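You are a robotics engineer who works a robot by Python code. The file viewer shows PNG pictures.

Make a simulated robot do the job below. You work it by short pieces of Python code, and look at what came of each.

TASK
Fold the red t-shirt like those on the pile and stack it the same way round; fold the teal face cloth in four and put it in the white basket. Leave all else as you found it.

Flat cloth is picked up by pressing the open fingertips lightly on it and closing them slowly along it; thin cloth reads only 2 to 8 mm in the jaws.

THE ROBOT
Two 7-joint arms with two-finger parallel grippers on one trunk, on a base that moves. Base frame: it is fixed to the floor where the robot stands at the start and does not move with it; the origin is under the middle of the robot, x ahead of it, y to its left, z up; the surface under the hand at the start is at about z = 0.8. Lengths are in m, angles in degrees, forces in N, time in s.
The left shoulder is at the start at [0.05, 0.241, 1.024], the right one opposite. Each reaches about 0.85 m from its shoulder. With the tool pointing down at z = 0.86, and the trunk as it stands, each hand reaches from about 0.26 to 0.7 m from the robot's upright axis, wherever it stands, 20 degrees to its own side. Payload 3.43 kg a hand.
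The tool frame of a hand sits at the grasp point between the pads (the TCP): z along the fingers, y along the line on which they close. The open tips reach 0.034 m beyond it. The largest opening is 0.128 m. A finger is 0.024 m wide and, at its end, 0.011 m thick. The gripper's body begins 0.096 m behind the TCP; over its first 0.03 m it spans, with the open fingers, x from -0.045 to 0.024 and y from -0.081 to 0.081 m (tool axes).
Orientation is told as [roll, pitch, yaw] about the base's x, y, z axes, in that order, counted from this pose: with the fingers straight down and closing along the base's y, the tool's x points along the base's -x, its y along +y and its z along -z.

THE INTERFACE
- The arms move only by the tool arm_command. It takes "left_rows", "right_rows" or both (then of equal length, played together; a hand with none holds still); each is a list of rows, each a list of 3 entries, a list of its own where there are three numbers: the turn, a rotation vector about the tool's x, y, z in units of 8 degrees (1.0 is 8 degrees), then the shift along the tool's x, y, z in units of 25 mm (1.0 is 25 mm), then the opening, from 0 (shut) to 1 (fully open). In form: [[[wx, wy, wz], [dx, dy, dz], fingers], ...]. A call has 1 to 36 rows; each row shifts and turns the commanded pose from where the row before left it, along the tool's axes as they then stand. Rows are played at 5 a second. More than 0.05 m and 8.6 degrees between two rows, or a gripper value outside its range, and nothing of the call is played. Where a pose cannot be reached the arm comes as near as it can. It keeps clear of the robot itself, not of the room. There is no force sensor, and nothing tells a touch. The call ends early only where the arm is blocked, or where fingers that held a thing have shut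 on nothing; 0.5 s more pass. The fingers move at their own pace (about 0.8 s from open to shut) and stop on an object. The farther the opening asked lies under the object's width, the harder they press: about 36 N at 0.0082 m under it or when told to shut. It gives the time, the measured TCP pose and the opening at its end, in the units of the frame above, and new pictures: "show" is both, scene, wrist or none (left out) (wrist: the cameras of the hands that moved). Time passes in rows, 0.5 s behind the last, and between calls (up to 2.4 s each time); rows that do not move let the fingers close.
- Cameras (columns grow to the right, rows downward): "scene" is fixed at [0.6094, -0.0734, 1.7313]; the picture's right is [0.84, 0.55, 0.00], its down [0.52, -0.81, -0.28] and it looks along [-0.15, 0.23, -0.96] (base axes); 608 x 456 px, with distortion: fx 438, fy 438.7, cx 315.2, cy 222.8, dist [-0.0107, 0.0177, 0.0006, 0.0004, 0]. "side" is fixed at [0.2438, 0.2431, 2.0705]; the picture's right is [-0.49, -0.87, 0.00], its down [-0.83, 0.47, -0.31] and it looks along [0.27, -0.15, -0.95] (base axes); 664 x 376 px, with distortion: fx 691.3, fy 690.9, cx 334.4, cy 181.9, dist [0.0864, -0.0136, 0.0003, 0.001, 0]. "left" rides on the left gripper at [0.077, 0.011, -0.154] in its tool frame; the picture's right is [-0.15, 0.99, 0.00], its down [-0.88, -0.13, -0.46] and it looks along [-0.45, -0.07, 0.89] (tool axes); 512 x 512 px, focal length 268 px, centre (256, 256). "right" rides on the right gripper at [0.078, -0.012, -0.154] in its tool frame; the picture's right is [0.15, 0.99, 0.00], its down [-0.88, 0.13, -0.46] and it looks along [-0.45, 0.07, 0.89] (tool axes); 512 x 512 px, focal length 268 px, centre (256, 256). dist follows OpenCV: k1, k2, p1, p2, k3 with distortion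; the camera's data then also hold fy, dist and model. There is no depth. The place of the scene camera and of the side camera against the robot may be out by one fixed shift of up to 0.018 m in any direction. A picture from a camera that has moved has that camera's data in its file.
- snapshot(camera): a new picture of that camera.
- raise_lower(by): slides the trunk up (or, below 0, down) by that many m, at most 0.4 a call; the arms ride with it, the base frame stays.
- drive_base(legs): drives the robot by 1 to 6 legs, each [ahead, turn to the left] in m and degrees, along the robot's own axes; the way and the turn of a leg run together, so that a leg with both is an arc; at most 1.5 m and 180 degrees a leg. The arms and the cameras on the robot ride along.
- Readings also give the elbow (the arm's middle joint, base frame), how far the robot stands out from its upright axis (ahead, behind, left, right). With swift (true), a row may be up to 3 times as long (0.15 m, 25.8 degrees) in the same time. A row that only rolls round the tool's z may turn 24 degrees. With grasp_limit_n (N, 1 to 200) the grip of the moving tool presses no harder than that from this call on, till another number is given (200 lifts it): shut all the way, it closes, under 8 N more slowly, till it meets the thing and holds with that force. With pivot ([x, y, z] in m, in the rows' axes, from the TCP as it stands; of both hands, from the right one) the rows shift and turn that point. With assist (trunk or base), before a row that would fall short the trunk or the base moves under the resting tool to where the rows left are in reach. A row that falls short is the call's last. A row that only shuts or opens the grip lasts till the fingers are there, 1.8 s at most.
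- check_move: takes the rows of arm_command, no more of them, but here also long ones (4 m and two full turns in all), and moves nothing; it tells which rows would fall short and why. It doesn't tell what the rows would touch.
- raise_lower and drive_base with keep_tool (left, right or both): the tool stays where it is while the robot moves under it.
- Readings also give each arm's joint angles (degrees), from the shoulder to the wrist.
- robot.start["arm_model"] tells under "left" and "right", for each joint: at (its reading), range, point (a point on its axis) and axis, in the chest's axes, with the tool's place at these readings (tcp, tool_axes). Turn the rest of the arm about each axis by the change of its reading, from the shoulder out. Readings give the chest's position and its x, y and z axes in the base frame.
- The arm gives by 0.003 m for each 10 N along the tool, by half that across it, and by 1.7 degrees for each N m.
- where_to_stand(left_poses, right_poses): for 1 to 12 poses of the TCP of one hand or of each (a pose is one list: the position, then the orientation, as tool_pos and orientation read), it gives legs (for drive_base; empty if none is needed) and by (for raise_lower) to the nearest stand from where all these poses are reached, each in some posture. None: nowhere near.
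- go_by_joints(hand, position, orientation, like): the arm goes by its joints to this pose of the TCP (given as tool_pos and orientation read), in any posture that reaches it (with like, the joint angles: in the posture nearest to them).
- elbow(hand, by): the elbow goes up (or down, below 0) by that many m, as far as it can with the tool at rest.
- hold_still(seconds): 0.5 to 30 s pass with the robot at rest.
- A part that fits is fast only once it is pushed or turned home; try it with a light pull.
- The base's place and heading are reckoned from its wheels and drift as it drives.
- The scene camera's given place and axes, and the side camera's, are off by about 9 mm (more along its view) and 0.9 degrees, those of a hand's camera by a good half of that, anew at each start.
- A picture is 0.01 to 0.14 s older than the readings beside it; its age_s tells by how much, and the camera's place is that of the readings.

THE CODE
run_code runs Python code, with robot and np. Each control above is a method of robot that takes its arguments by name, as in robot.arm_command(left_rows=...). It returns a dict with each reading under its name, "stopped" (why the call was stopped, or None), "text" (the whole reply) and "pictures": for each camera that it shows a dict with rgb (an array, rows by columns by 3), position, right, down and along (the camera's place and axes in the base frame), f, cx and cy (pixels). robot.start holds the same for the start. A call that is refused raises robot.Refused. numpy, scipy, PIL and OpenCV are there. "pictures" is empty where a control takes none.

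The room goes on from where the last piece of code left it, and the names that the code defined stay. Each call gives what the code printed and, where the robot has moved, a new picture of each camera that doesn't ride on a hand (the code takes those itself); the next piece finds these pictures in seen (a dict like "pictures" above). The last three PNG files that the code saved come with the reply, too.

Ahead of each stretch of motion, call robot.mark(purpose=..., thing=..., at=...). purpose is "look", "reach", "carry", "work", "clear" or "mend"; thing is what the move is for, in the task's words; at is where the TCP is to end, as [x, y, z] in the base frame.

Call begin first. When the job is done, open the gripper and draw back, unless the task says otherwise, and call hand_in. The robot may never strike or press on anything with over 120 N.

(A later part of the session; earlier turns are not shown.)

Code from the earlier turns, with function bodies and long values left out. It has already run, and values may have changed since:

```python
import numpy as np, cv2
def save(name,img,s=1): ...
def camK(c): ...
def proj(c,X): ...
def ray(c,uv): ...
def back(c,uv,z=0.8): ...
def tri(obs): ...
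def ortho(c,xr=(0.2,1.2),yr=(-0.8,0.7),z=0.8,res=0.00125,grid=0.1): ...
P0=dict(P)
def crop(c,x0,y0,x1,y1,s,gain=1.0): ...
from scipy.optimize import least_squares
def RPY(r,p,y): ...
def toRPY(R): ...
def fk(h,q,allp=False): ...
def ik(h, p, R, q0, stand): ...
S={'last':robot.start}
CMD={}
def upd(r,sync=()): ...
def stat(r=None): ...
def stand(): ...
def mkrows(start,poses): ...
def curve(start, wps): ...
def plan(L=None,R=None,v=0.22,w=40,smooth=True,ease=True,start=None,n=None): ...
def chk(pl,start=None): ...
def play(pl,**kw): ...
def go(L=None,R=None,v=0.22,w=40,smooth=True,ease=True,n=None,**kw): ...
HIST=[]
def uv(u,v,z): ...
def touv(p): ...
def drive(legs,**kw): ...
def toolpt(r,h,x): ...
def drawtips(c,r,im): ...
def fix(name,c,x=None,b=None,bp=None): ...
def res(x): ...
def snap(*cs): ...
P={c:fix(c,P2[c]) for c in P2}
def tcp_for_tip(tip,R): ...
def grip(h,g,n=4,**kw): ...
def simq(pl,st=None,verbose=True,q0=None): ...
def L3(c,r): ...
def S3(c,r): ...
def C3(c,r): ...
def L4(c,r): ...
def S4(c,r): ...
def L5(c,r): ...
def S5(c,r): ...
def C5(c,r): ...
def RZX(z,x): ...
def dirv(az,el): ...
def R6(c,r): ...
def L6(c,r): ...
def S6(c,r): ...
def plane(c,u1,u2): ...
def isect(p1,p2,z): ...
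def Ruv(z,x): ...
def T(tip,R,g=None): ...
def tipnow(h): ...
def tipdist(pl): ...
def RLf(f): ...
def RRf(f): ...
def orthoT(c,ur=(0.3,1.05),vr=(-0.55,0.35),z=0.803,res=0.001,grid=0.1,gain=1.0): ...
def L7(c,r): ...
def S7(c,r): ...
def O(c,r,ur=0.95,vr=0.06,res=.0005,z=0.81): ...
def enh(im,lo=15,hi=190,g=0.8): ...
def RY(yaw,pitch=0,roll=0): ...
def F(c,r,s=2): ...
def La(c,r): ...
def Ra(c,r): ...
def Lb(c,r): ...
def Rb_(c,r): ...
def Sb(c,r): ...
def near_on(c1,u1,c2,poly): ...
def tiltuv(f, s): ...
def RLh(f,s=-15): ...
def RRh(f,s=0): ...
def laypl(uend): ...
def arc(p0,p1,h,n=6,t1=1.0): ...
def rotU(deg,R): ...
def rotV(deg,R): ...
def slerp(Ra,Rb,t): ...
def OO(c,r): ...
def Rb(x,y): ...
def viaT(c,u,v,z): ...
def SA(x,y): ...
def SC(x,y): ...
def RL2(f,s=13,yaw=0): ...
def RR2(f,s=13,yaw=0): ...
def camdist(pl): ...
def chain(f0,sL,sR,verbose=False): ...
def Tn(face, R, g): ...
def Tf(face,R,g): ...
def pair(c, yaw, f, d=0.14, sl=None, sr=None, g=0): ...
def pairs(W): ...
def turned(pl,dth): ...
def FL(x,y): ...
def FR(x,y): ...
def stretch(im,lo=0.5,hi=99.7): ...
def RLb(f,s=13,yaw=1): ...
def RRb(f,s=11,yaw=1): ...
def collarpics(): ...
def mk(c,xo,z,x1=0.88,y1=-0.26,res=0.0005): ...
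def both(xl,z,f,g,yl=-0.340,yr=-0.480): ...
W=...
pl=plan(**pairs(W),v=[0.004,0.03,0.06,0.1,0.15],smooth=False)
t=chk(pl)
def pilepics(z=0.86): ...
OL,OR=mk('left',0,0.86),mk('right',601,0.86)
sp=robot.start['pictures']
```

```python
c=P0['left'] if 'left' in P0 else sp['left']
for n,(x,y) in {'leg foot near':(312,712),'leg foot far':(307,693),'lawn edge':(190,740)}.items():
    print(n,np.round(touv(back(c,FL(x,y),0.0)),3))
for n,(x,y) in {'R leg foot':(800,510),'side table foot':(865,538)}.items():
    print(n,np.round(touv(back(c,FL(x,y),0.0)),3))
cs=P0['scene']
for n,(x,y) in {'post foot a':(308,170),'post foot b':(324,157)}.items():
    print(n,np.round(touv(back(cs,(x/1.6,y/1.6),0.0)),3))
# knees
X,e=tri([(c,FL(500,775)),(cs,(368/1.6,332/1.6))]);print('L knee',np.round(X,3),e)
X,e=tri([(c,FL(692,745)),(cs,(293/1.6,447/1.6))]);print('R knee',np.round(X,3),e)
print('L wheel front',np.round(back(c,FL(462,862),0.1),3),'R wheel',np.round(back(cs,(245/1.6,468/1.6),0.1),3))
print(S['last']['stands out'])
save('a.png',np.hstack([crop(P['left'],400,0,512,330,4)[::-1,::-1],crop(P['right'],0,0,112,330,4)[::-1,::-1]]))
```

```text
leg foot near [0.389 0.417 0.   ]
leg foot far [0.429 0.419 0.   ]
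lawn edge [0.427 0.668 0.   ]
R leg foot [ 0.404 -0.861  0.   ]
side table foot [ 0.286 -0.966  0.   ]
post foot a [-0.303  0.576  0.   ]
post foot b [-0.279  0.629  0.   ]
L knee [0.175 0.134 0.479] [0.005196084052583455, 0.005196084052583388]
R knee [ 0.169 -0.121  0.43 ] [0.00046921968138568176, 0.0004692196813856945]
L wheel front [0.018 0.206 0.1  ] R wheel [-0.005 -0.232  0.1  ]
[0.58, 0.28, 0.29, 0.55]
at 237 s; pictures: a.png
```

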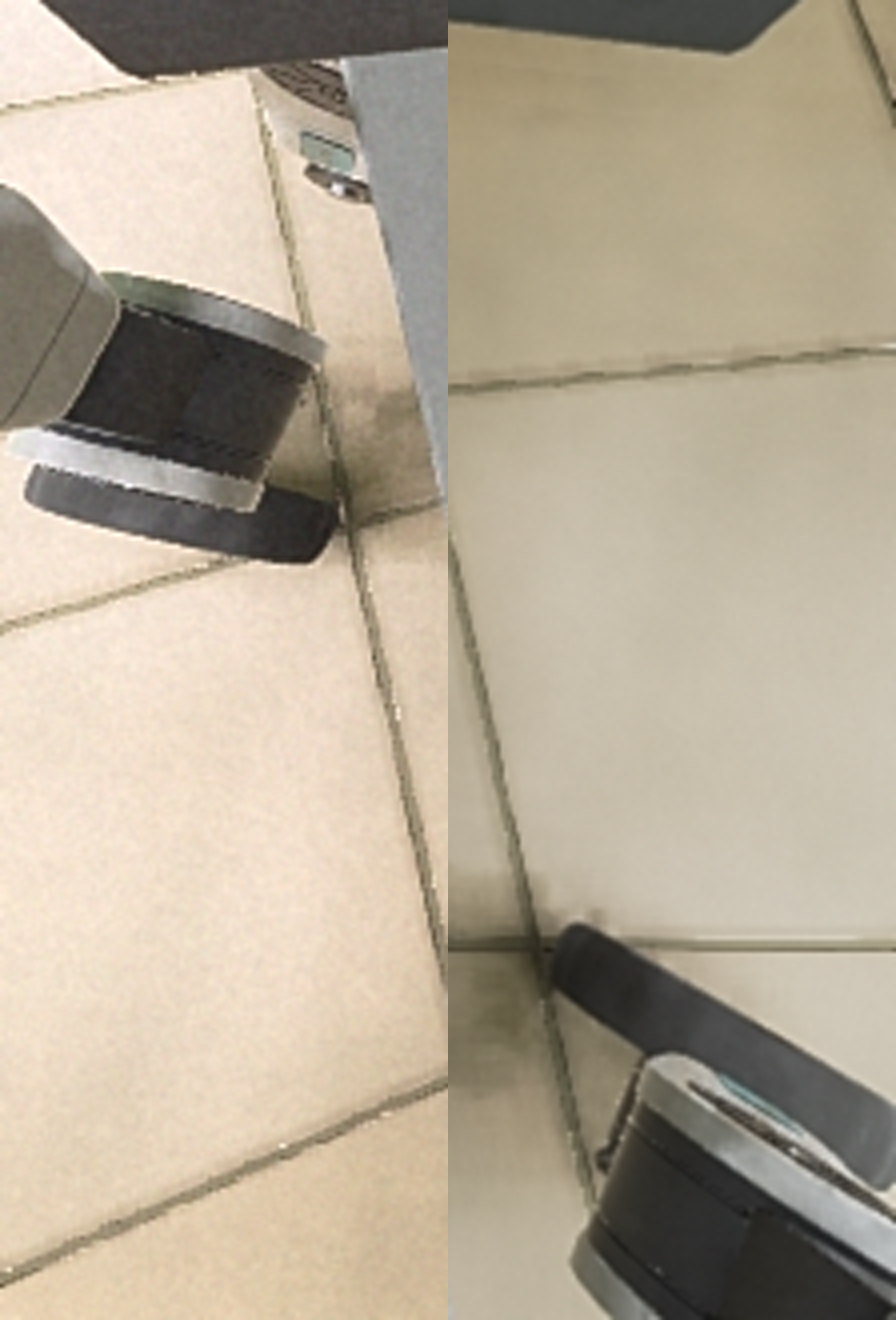

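```python
qL0=np.array([92,10,-100,100,-90,75,-65.]);qR0=np.array([80,15,-88,80,-110,85,-60.])
qLi=np.array([95,25,-97,95,-86,74,-20.]);qRi=np.array([77,30,-74,96,-99,91,-28.])
K=[('f1 Lp','left',uv(0.425,0.435,0.803),RY(0,0,-3),qL0),('f1 Rp','right',uv(0.685,0.42,0.803),RY(0,-15,-3),qR0),
('f1 La','left',uv(0.425,0.30,0.92),RY(0,4,8),qL0),('f1 Lr','left',uv(0.425,0.18,0.815),RY(0,0,20),qL0),('f1 Rr','right',uv(0.685,0.165,0.815),RY(0,-8,20),qR0),
('f2 Lp','left',uv(0.69,0.272,0.805),RL2(-3,17),qLi),('f2 Rp','right',uv(0.69,0.162,0.805),RR2(-3,15),qRi),
('f2 Lr','left',uv(0.425,0.272,0.81),RL2(7,17),qLi),('f2 Rr','right',uv(0.425,0.162,0.81),RR2(7,15),qRi),
('b Ls','left',uv(0.95,0.365,0.96),RL2(42,17),qLi),('b Rs','right',uv(0.95,0.255,0.96),RR2(42,15),qRi),
('b Le','left',uv(0.835,0.365,0.82),RL2(22,17),qLi),('b Re','right',uv(0.835,0.255,0.82),RR2(22,15),qRi)]
print([k[0] for k in K])
for (u0,v0,hd) in [(0.15,0.17,15),(0.15,0.2,10),(0.15,0.23,8),(0.15,0.25,0),(0.13,0.23,8),(0.15,0.25,10),(0.17,0.24,8)]:
    b=uv(u0,v0,0);st=(b[0],b[1],12.1+hd,1.197);o=[]
    for n,h,p,R,q0 in K:
        q,e,a=ik(h,tcp_for_tip(p,R),R,q0.copy(),st)
        for _ in range(3):
            if e>0.5: q,e,a=ik(h,tcp_for_tip(p,R),R,q,st)
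        o.append('%3d'%q[3]+('!%d'%e if e>1 else ''))
    print(u0,v0,hd,' '.join(o))
```

```text
['f1 Lp', 'f1 Rp', 'f1 La', 'f1 Lr', 'f1 Rr', 'f2 Lp', 'f2 Rp', 'f2 Lr', 'f2 Rr', 'b Ls', 'b Rs', 'b Le', 'b Re']
0.15 0.17 15 125  32!8 119  91  98  40  82 129 141!2   7!19  51   7!3  59
0.15 0.2 10 129  37!8 119  88  95  49  79 131 141!2   7!6  45  32  56
0.15 0.23 8 131  37!1 117  82  94  50  78 130 141!6   7!1  46  38  57
0.15 0.25 0 137  44!14 121  84  86  63  68 134 139  43  25  55  43
0.13 0.23 8 127  34!5 113  79  89  40  72 127 141   7!13  34  17  48
0.15 0.25 10 129  48 113  82!10  97  43  82 127 141!14   7!7  54  30  63
0.17 0.24 8 134  47 119  84!1 100  58  84 133 141!17  34  57  49  66
at 237 s; pictures: none, as the robot has not moved
```

```python
robot.mark(purpose='work',thing='red t-shirt (pat the fold flat)',at=list(tcp_for_tip((0.77,-0.484,0.85),RRb(26))))
W=[both(0.72,0.925,22,0.05,-0.338,-0.484),both(0.764,0.895,26,0.0,-0.338,-0.484),both(0.770,0.862,26,0.0,-0.338,-0.484),both(0.772,0.846,26,0.0,-0.338,-0.484)]
pl=plan(**pairs(W),v=[0.2,0.15,0.08,0.05])
t=chk(pl);print(len(pl['left']),t,camdist(pl));simq(pl)
if 'every row' in t:
    play(pl);stat()
    robot.mark(purpose='clear',thing='red t-shirt on the pile',at=[0.68,-0.41,0.99])
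    W=[both(0.768,0.90,24,0.0,-0.338,-0.484),both(0.69,0.965,14,0.15,-0.325,-0.48)]
    pl=plan(**pairs(W),v=0.18);t=chk(pl);print(t)
    if 'every row' in t:
        play(pl);stat();pilepics(0.865)
```

```text
10 every row is in reach [0.076 0.074 0.073 0.073 0.073 0.073 0.073 0.073 0.073 0.073]
left end q [  84.   -3. -105.   56. -113.   59.   -1.] worst mm 0.0
right end q [  70.   24.  -66.   46. -100.   63.  -99.] worst mm 0.0
t 239.2 stopped None base [0.1796, -0.0638, -20.9] chest [0.1804, -0.0607, 1.1976]
  left [ 0.7559 -0.3303  0.8828] [-27.2  11.8  85. ] open 0.0 cmd [ 0.7573 -0.3306  0.8768] q [84.4, -2.7, -104.3, 57.3, -114.4, 60.1, -0.3]
  right [ 0.7572 -0.49    0.885 ] [ 27.1   9.7 -83.9] open 0.0 cmd [ 0.7575 -0.4907  0.876 ] q [69.7, 25.4, -65.9, 48.3, -99.8, 63.2, -98.7]
every row is in reach
t 240.9 stopped None base [0.1797, -0.0638, -20.9] chest [0.183, -0.062, 1.1972]
  left [ 0.6816 -0.3171  0.9987] [-14.4  12.6  87.7] open 0.0189 cmd [ 0.6819 -0.3175  0.9981] q [95.4, 3.7, -93.2, 72.9, -98.4, 76.2, 1.1]
  right [ 0.6815 -0.4859  0.9968] [ 14.1  10.5 -86.1] open 0.0192 cmd [ 0.682  -0.4866  0.9974] q [80.4, 34.5, -66.6, 65.8, -95.5, 87.9, -84.5]
at 241 s; pictures: scene, side, c.png, b.png
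```

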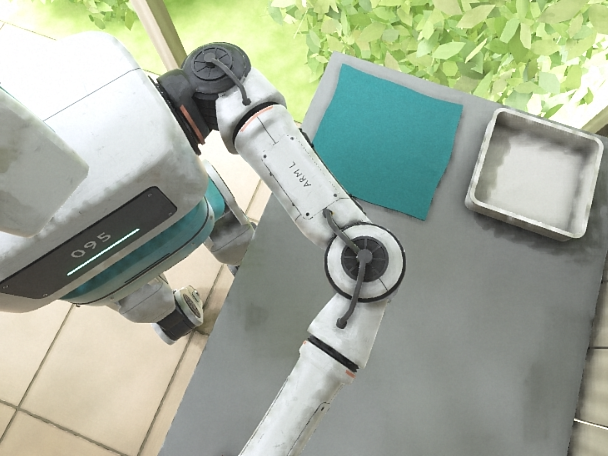

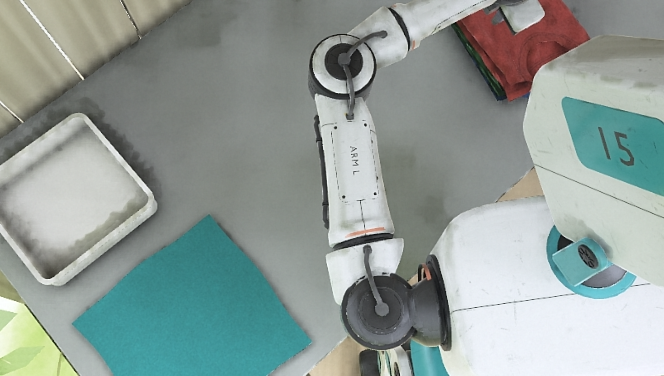

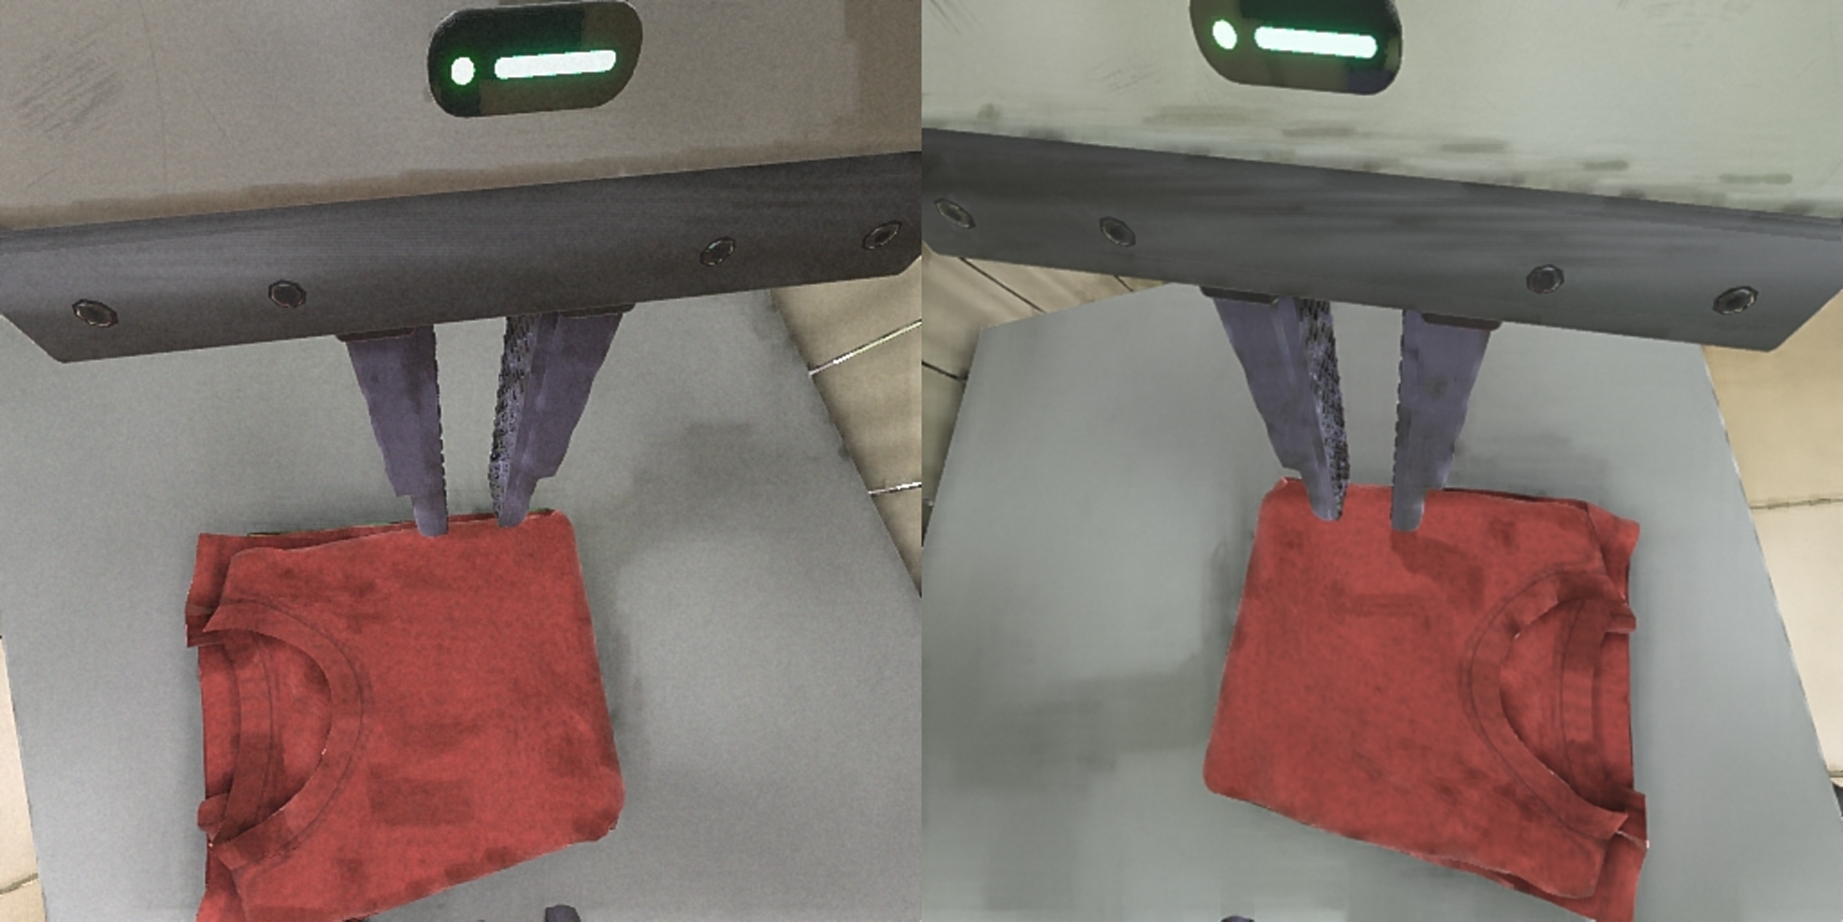

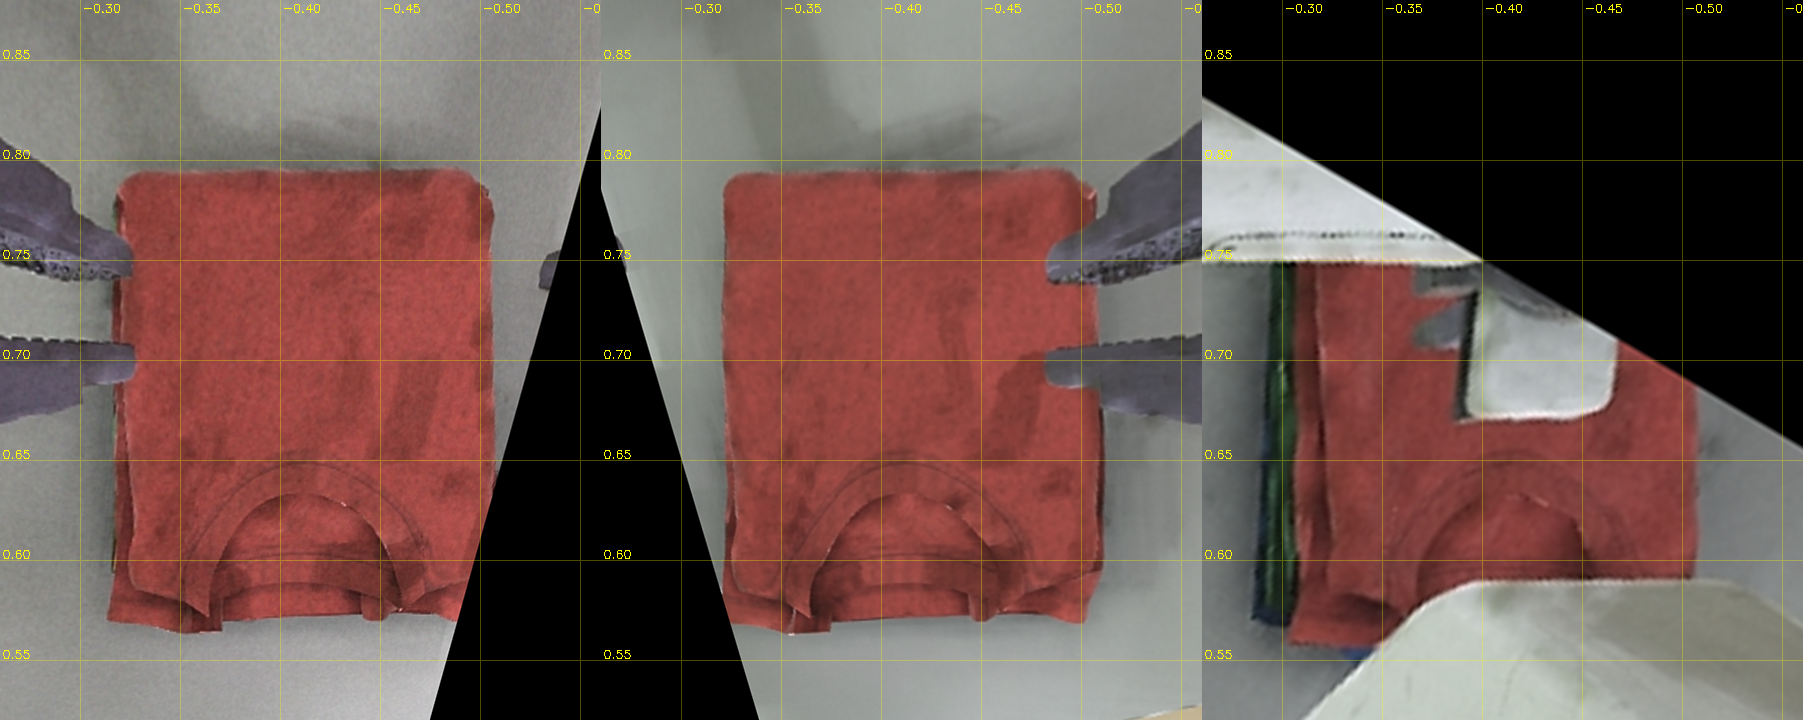

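```python
st0=stand()
def rel(a,l,z,st=None):
    st=st or stand();h=np.radians(st[2]);return np.array([st[0]+a*np.cos(h)-l*np.sin(h),st[1]+a*np.sin(h)+l*np.cos(h),z])
Lw=[T(rel(0.43,0.02,0.99),RPY(0,-5,st0[2]+45),0.3)];Rw=[T(rel(0.47,-0.19,0.99),RPY(0,-5,st0[2]-30),0.3)]
pl=plan(L=Lw,R=Rw,v=0.22);print(len(pl['left']),chk(pl));Q=simq(pl)
pts={h:np.array(fk(h,Q[h][-1],True)[2]+[fk(h,Q[h][-1])[0]]) for h in Q}
print({h:np.round(pts[h][[1,3,5,7]],2) for h in pts})
def path(legs,st):
    p=touv(np.array([st[0],st[1],0]))[:2].copy();h=st[2]-12.1;out=[]
    for d,t in legs:
        for k in range(40):
            hm=np.radians(h+t/80);p=p+d/40*np.array([np.cos(hm),np.sin(hm)]);h+=t/40;out.append((p[0],p[1],h))
    return np.array(out)
def legs_for(d,target=(0.15,0.245),hf=4,straight=0.0):
    p=path([[-d,0]],st0)[-1];dv=np.array(target)-p[:2];ch=np.degrees(np.arctan2(dv[1],dv[0]));L=np.linalg.norm(dv)
    h0=2*ch-hf;half=np.radians(ch-hf)
    return [[-d,0],[0,h0-p[2]],[L*half/np.sin(half),hf-h0]]
post=np.array([-0.31,0.61]);leg=np.array([0.41,0.437])
body=np.array([[-0.28,0.2],[-0.28,-0.2],[0.14,0.25],[0.14,-0.25],[0.19,0.18],[0.19,-0.18],[0.12,0.15],[0.12,-0.15],[0,0.21],[0,-0.21]])
arm=np.vstack([pts[h][[1,3,5,7],:2] for h in pts])
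def report(legs):
    pa=path(legs,st0);W=lambda B:np.array([[[u+a*np.cos(np.radians(h))-l*np.sin(np.radians(h)),v+a*np.sin(np.radians(h))+l*np.cos(np.radians(h))] for a,l in B] for u,v,h in pa])
    wb,wa=W(body),W(arm)
    print(np.round(legs,3).tolist(),'end',np.round(pa[-1],3),'arm-post %.2f body-post %.2f body-leg %.2f'%(np.linalg.norm(wa-post,axis=2).min(),np.linalg.norm(wb-post,axis=2).min(),np.linalg.norm(wb-leg,axis=2).min()),'hip/waist max u %.3f'%wb[:,[0,1,6,7,8,9],0].max(),'arm max v %.2f'%wa[...,1].max())
for d in (0.25,0.3,0.35,0.4): report(legs_for(d))
for d in (0.15,0.2,0.25):
    p=path([[-d,0]],st0)[-1];dv=np.array([0.15,0.245])-p[:2];ch=np.degrees(np.arctan2(dv[1],dv[0]))
    report([[-d,0],[0,ch-p[2]],[np.linalg.norm(dv),0],[0,4-ch]])
```

```text
10 every row is in reach
left end q [100.  14. -91.  96. -84.  94. -53.] worst mm 0.0
right end q [ 85.  40. -72. 103. -96. 105. -89.] worst mm 0.0
{'left': array([[ 0.05,  0.24,  0.  ],
       [ 0.35,  0.3 ,  0.06],
       [ 0.41,  0.  ,  0.06],
       [ 0.43,  0.02, -0.17]]), 'right': array([[ 0.05, -0.24,  0.  ],
       [ 0.3 , -0.43, -0.02],
       [ 0.45, -0.18,  0.06],
       [ 0.47, -0.19, -0.17]])}
[[-0.25, 0.0], [0.0, 122.259], [0.316, -85.259]] end [0.15  0.245 4.   ] arm-post 0.13 body-post 0.25 body-leg 0.08 hip/waist max u 0.339 arm max v 0.65
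[[-0.3, 0.0], [0.0, 103.414], [0.318, -66.414]] end [0.15  0.245 4.   ] arm-post 0.13 body-post 0.25 body-leg 0.08 hip/waist max u 0.338 arm max v 0.64
[[-0.35, 0.0], [0.0, 86.549], [0.331, -49.549]] end [0.15  0.245 4.   ] arm-post 0.16 body-post 0.21 body-leg 0.08 hip/waist max u 0.337 arm max v 0.63
[[-0.4, 0.0], [0.0, 71.972], [0.353, -34.972]] end [0.15  0.245 4.   ] arm-post 0.23 body-post 0.17 body-leg 0.08 hip/waist max u 0.336 arm max v 0.61
[[-0.15, 0.0], [0.0, 99.691], [0.287, 0.0], [0.0, -62.691]] end [0.15  0.245 4.   ] arm-post 0.27 body-post 0.25 body-leg 0.08 hip/waist max u 0.343 arm max v 0.70
[[-0.2, 0.0], [0.0, 89.65], [0.283, 0.0], [0.0, -52.65]] end [0.15  0.245 4.   ] arm-post 0.29 body-post 0.25 body-leg 0.08 hip/waist max u 0.342 arm max v 0.70
[[-0.25, 0.0], [0.0, 79.63], [0.287, 0.0], [0.0, -42.63]] end [0.15  0.245 4.   ] arm-post 0.31 body-post 0.25 body-leg 0.08 hip/waist max u 0.341 arm max v 0.70
at 241 s; pictures: scene, side
```

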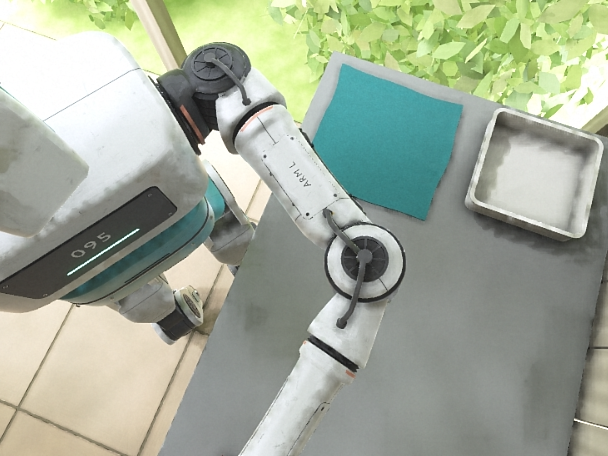

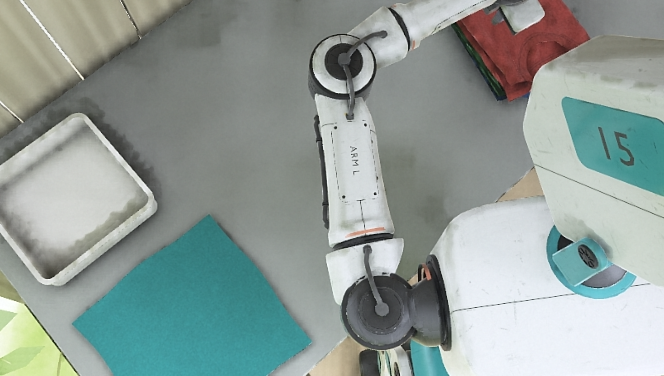

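```python
robot.mark(purpose='reach',thing='teal face cloth (left edge)',at=list(uv(0.425,0.435,0.837)))
play(pl)
lg=legs_for(0.35)
r=drive([lg[0],[0,lg[1][1]+1.5]])
st0=stand();print(touv(np.array([st0[0],st0[1],0])),st0[2]-12.1)
snap('scene','side','left','right')
save('a.png',np.hstack([orthoT(P[c],(0.3,0.8),(0.0,0.55),z=0.803,res=0.0009,grid=0.05) for c in ('left','right','scene')]))
save('b.png',crop(P['side'],420,0,620,120,7,1.5))
```

```text
t 249.3 stopped None base [-0.1364, 0.0617, 63.2] chest [-0.1348, 0.0592, 1.1932]
  left [0.0442 0.4453 1.0235] [ 1.000e-01 -5.000e+00  1.081e+02] open 0.0371 cmd [0.0442 0.4453 1.0235] q [101.4, 13.7, -91.3, 95.8, -82.8, 93.4, -53.1]
  right [0.2464 0.3871 1.0235] [-0.1 -4.8 32.9] open 0.0384 cmd [0.2464 0.3871 1.0235] q [88.8, 41.4, -76.5, 103.8, -92.7, 102.9, -88.3]
[-0.12043617  0.0889212   0.        ] 51.1
at 249 s; pictures: scene, side, a.png, b.png
```

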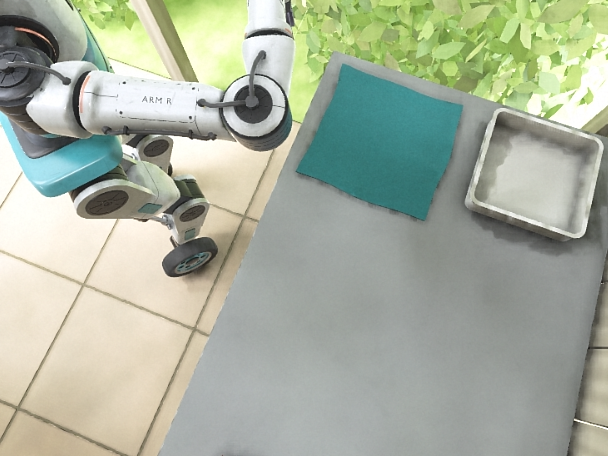

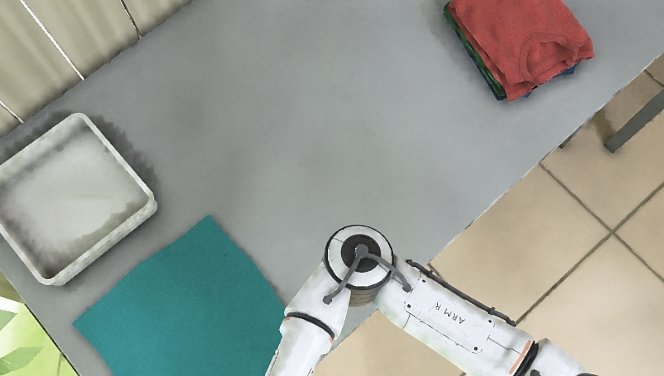

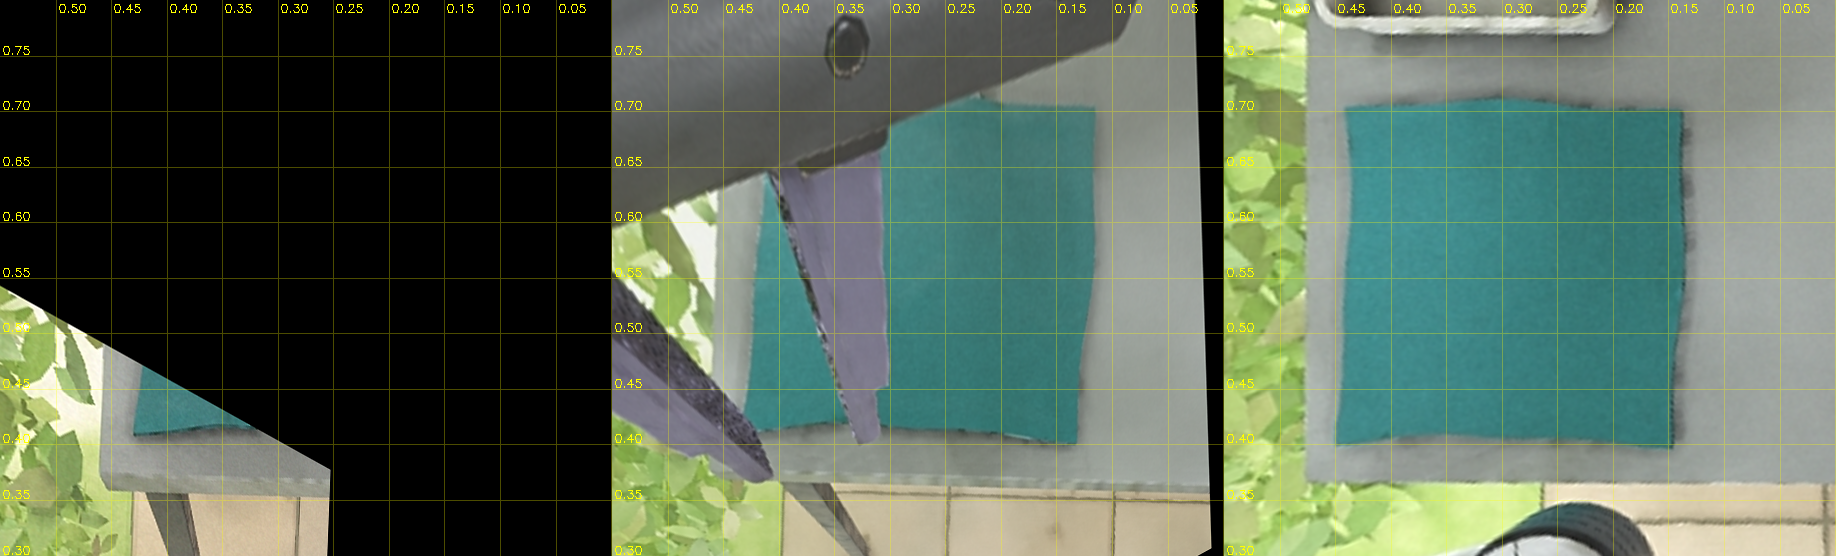

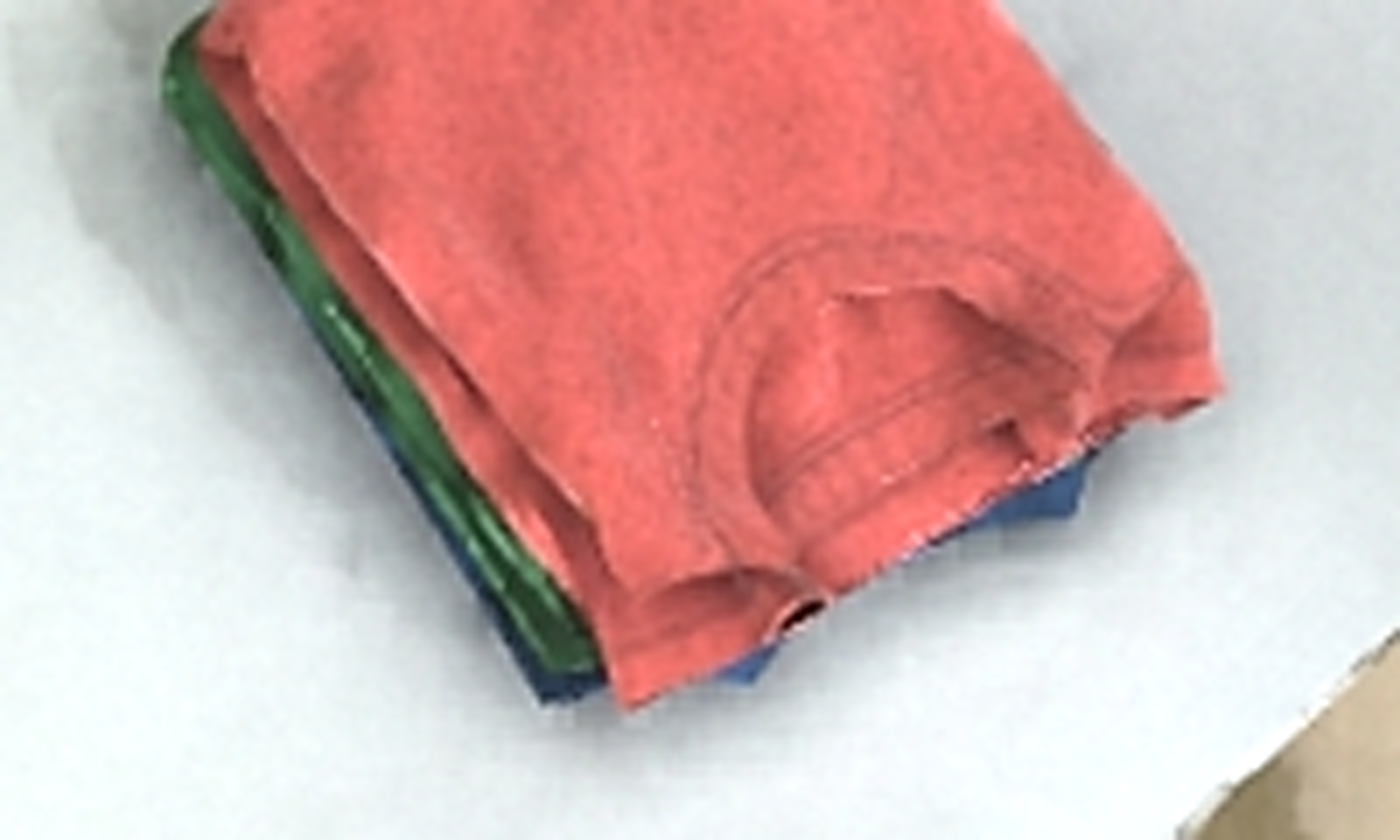

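```python
p=touv(np.array([st0[0],st0[1],0]))[:2];h0=st0[2]-12.1
dv=np.array([0.153,0.228])-p;ch=np.degrees(np.arctan2(dv[1],dv[0]));L=np.linalg.norm(dv)
half=np.radians(h0-ch);leg=[L*half/np.sin(half),-2*np.degrees(half)];print(ch,leg,'end heading',h0+leg[1])
r=drive([leg])
st0=stand();print(touv(np.array([st0[0],st0[1],0])),st0[2]-12.1)
snap('scene','side','left','right')
save('a.png',np.hstack([orthoT(P[c],(0.3,0.8),(0.0,0.55),z=0.803,res=0.0009,grid=0.05) for c in ('left','right','scene')]))
save('c.png',np.hstack([P['left']['rgb'][::-1,::-1],P['right']['rgb'][::-1,::-1]]),1.8)
```

```text
26.959414704280306 [np.float64(0.31604198866571565), np.float64(-48.28117059143939)] end heading 2.8188294085606103
t 252.0 stopped None base [0.1098, 0.2511, 13.5] chest [0.107, 0.2481, 1.1932]
  left [0.5166 0.3623 1.0238] [ 0.1 -5.  58.6] open 0.0371 cmd [0.5166 0.3623 1.0238] q [101.4, 13.5, -91.3, 95.7, -82.8, 93.4, -53.0]
  right [0.6039 0.1718 1.0234] [ -0.1  -4.8 -16.6] open 0.0384 cmd [0.6039 0.1718 1.0234] q [88.8, 41.3, -76.6, 103.8, -92.7, 102.8, -88.3]
[0.15999582 0.22250525 0.        ] 1.4000000000000004
at 252 s; pictures: scene, side, a.png, c.png
```

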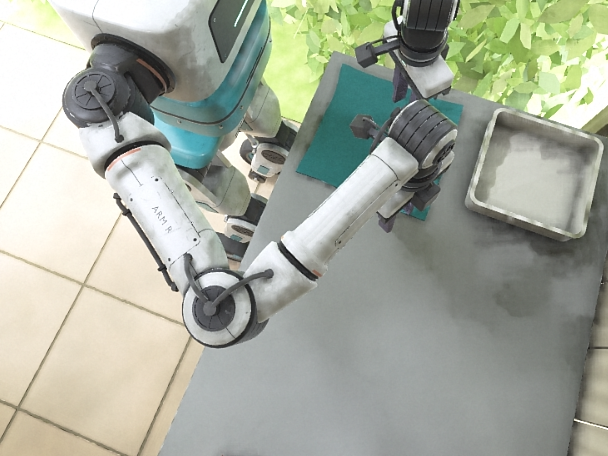

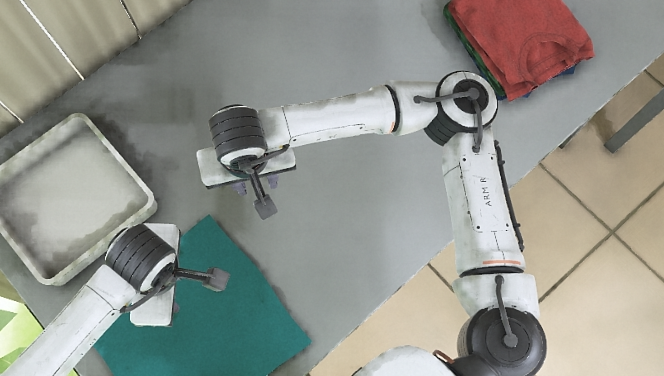

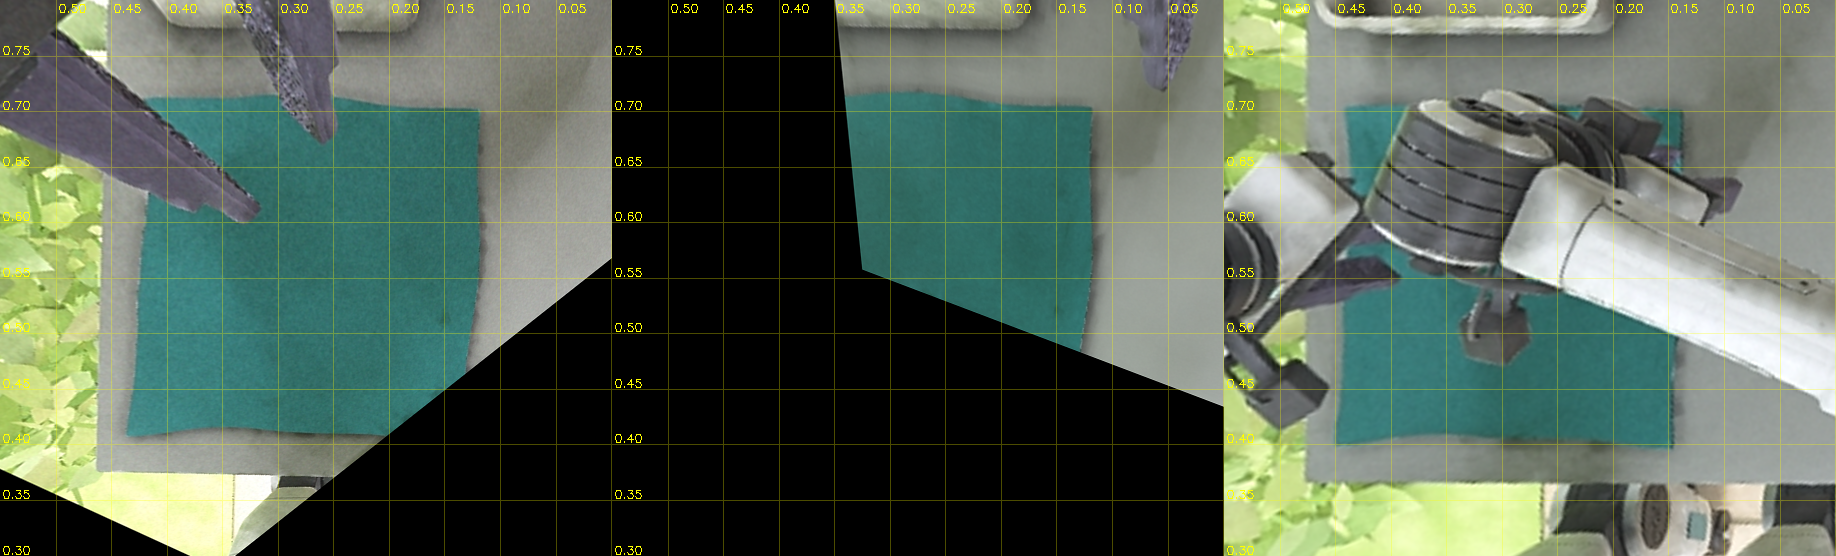

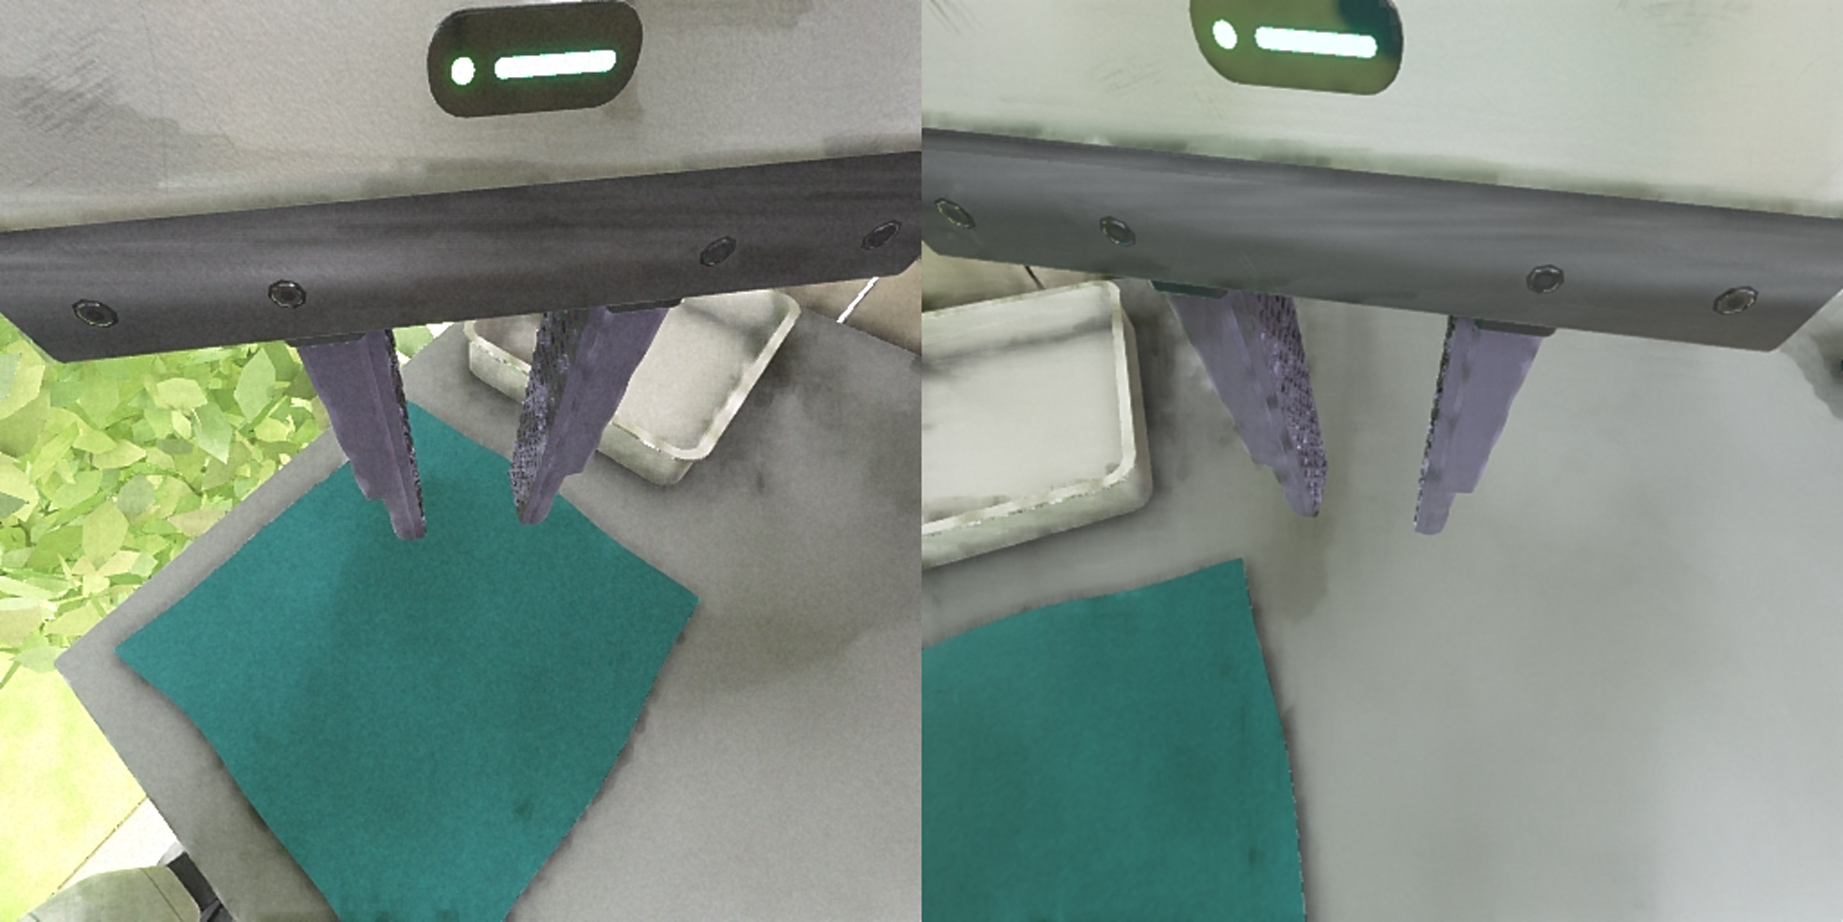

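```python
def tealmask(im):
    f=im.astype(float);return ((f[...,1]-f[...,0]>22)&(f[...,2]-f[...,0]>20))
def edgepts(c,z=0.803):
    m=tealmask(cv2.GaussianBlur(c['rgb'],(0,0),0.8)).astype(np.uint8)
    cs,_=cv2.findContours(m,cv2.RETR_EXTERNAL,cv2.CHAIN_APPROX_NONE);cs=max(cs,key=len)[:,0,:].astype(float)
    return back(c,cs,z)[:,:2]
scene_clean=fix('scene',[h for h in HIST if h[0]=='scene'][-2][1])
E0=edgepts(scene_clean);E1=np.vstack([edgepts(P['left']),edgepts(P['right'])])
from scipy.spatial import cKDTree
c0=np.array([0.5,0.4])
def tf(x,E): 
    R=np.array([[np.cos(x[2]),-np.sin(x[2])],[np.sin(x[2]),np.cos(x[2])]]);return (E-c0)@R.T+c0+x[:2]
x=np.array([0.007,-0.015,-0.015])
E0d=np.vstack([E0*(1-t)+np.roll(E0,-1,0)*t for t in np.linspace(0,1,6)[:-1]])
for it in range(5):
    s=least_squares(lambda x:cKDTree(tf(x,E0d)).query(E1)[0],x,loss='cauchy',f_scale=0.002,diff_step=None,x_scale=[0.001,0.001,0.005]);x=s.x
d=cKDTree(tf(x,E0d)).query(E1)[0];print(x,np.degrees(x[2]),np.median(d),(d<0.004).mean())
BC=dict(b=x.copy(),bp=c0)
def snap(*cs):
    for c in cs:
        raw=robot.snapshot(camera=c)['pictures'][c]
        P[c]=fix(c,raw,**BC) if c in('scene','side') else fix(c,raw);HIST.append((c,raw,S['last']))
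snap('scene','side')
sc=fix('scene',[h for h in HIST if h[0]=='scene'][-3][1],**BC)
save('a.png',np.hstack([orthoT(c,(0.35,1.08),(0.05,0.5),z=0.803,res=0.0007,grid=0.05) for c in (P['left'],sc,P['side'])]))
E=np.array([touv(np.r_[e,0])[:2] for e in tf(x,E0)])
for n,dv in {'NL':(-1,1),'FL':(1,1),'FR':(1,-1),'NR':(-1,-1)}.items(): print(n,np.round(E[np.argmax(E@dv)],4))
```

```text
[ 0.0083367  -0.0156094  -0.01760635] -1.0087695431870494 0.0015119510462898152 0.6117575015309247
NL [0.4091 0.4368]
FL [0.709  0.4236]
FR [0.7007 0.119 ]
NR [0.4006 0.1337]
at 252 s; pictures: a.png
```

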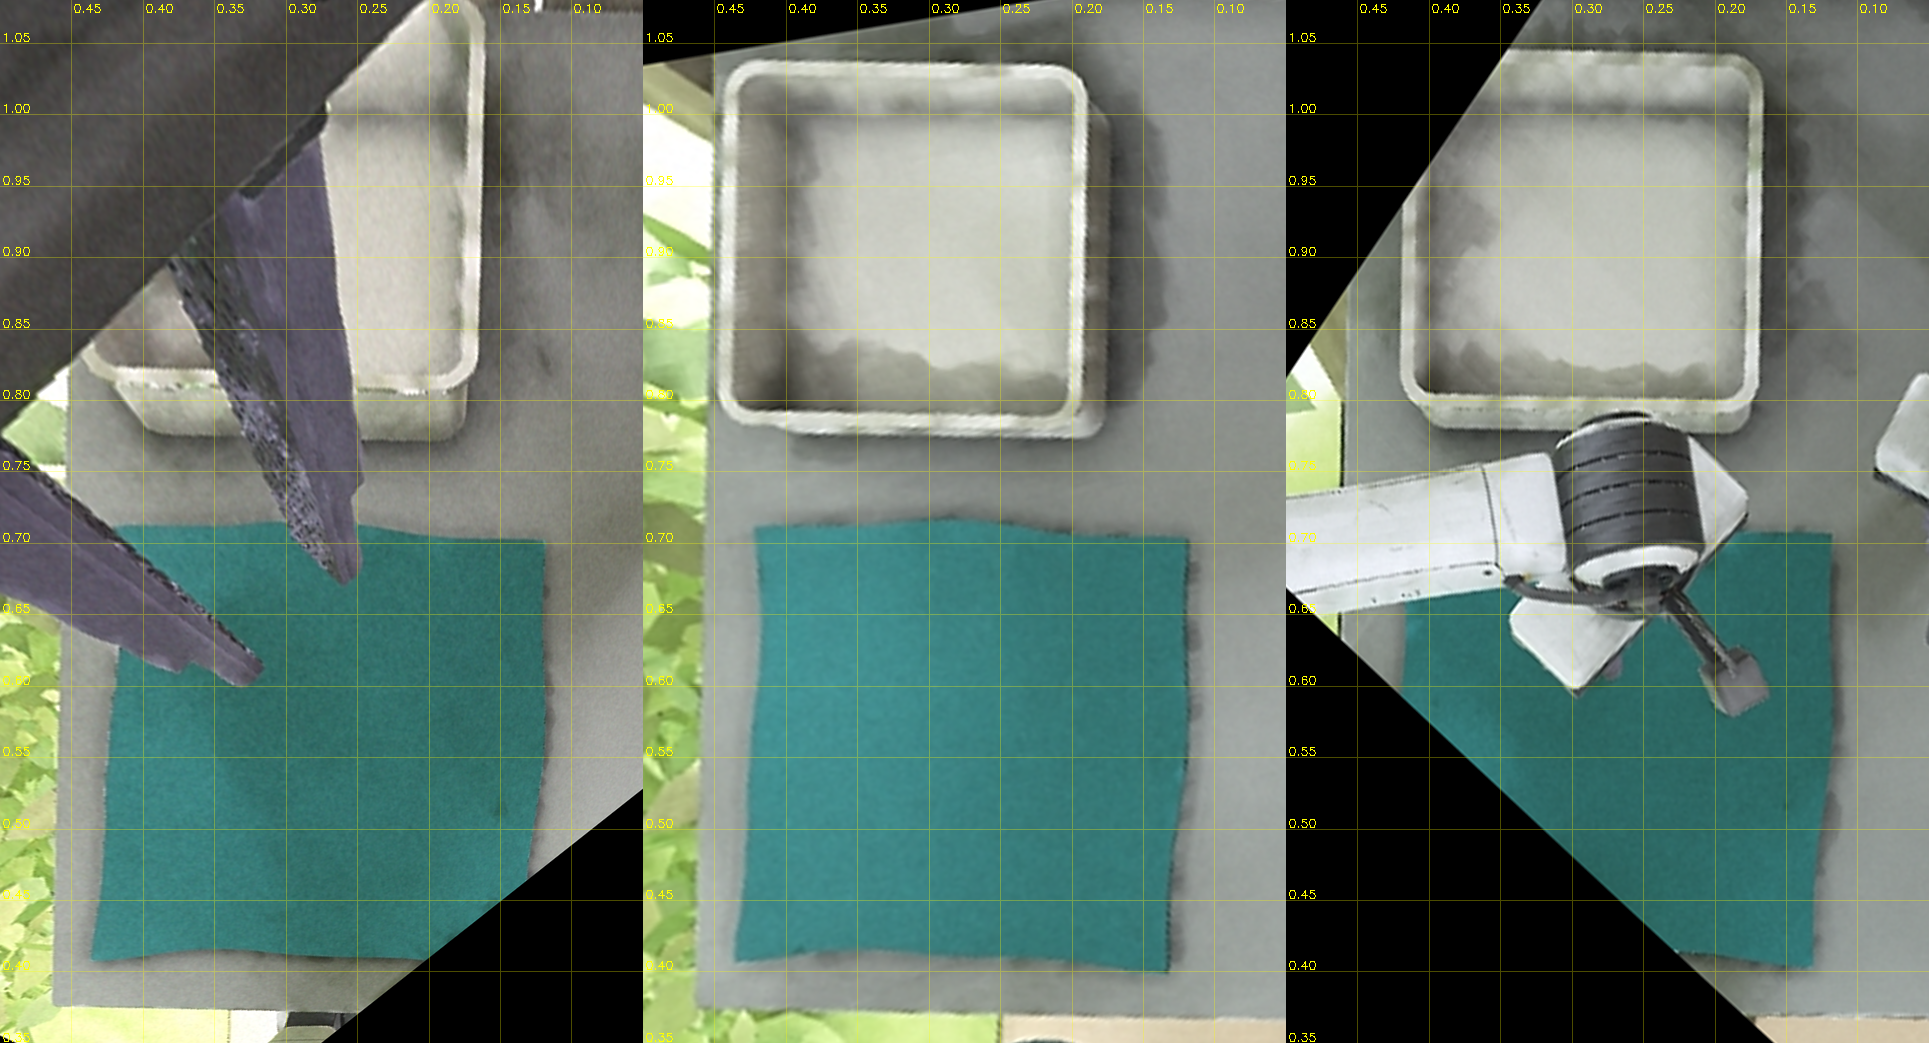

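```python
for h in CMD: CMD[h][2]=0.3
g0=0.27;w0=g0*0.128
def build(pR,rollR=-2,pL=0):
    vLc=0.4335+0.006-w0/2;vRc=0.421+0.006-w0/2
    Lw=[T(uv(0.48,0.37,0.92),RY(16,0,-1),g0),T(uv(0.437,vLc-0.002,0.86),RY(0,2,-2),g0),T(uv(0.433,vLc,0.825),RY(-2,pL,-2),g0)]
    Rw=[T(uv(0.665,0.25,0.92),RY(-12,-14,0),g0),T(uv(0.686,vRc-0.015,0.86),RY(-2,pR,rollR+2),g0),T(uv(0.686,vRc,0.828),RY(-2,pR,rollR),g0)]
    L2=[T(uv(0.433,vLc,0.8008),RY(-2,pL,-2),g0),T(uv(0.4325,vLc-0.012,0.8008),RY(-2,pL,-2),0)]
    zR=0.8+0.0105*np.sin(np.radians(-pR))
    R2=[T(uv(0.686,vRc,zR),RY(-2,pR,rollR),g0),T(uv(0.6855,vRc-0.012,zR),RY(-2,pR,rollR),0)]
    aL=arc(uv(0.4325,vLc-0.012,0.8008),uv(0.425,0.160,0.815),0.098,6);aR=arc(uv(0.6855,vRc-0.012,zR),uv(0.678,0.147,0.815),0.098,6)
    L3=[T(p,RY(-2,pp,ro),0) for (p,t),ro,pp in zip(aL,[-2,0,6,14,20,22],[3,5,5,4,2,0])]
    R3=[T(p,RY(-2,pp,ro),0) for (p,t),ro,pp in zip(aR,[-1,2,7,14,20,22],[pR,pR+3,pR+8,-8,-4,-2])]
    return (Lw,L2,L3),(Rw,R2,R3)
for pR in (-15,-20,-25):
    LL,RR_=build(pR)
    pl=plan(L=sum(LL,[]),R=sum(RR_,[]),v=0.22,n=36);print(pR,chk(pl)[:400]);Q=simq(pl);print(np.round(Q['left'][:,3].max()),np.round(Q['right'][:,3].min()),np.round(Q['right'][:,1].min()))
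```

```text
-15 left hand would fall short: row 35 (row 35: the arm would meet the robot's body; short by 0.019 m and 1.0 degrees; no clear posture reaches the last pose from here; it does with the tool turned by [-15.0, -3.0, 0.0] degrees about the base axes; with assist the robot looks for a place from which the rows are in reach)
right hand would fall short: row 16, 17, 18, 19 (row 16: the arm would meet the r
left end q [  81.  -21. -107.   85.  -92.   97.  -76.] worst mm 0.0
right end q [  64.   35.  -74.   86.  -99.   70. -130.] worst mm 14.2
139.0 45.0 -21.0
-20 left hand would fall short: row 35 (row 35: the arm would meet the robot's body; short by 0.019 m and 1.0 degrees; no clear posture reaches the last pose from here; it does with the tool turned by [-15.0, -3.0, 0.0] degrees about the base axes; with assist the robot looks for a place from which the rows are in reach)
right hand would fall short: row 16, 17, 18, 19 (row 16: the arm would meet the r
left end q [  81.  -21. -107.   85.  -92.   97.  -76.] worst mm 0.0
right end q [  61.   34.  -70.   86. -101.   73. -131.] worst mm 11.2
139.0 48.0 -21.0
-25 left hand would fall short: row 35 (row 35: the arm would meet the robot's body; short by 0.019 m and 1.0 degrees; no clear posture reaches the last pose from here; it does with the tool turned by [-15.0, -3.0, 0.0] degrees about the base axes; with assist the robot looks for a place from which the rows are in reach)
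right hand would fall short: row 17, 18, 19 (row 17: the arm would meet the robot
left end q [  81.  -21. -107.   85.  -92.   97.  -76.] worst mm 0.0
right end q [  58.   33.  -65.   86. -104.   75. -132.] worst mm 8.9
139.0 52.0 -21.0
at 252 s; pictures: scene, side
```

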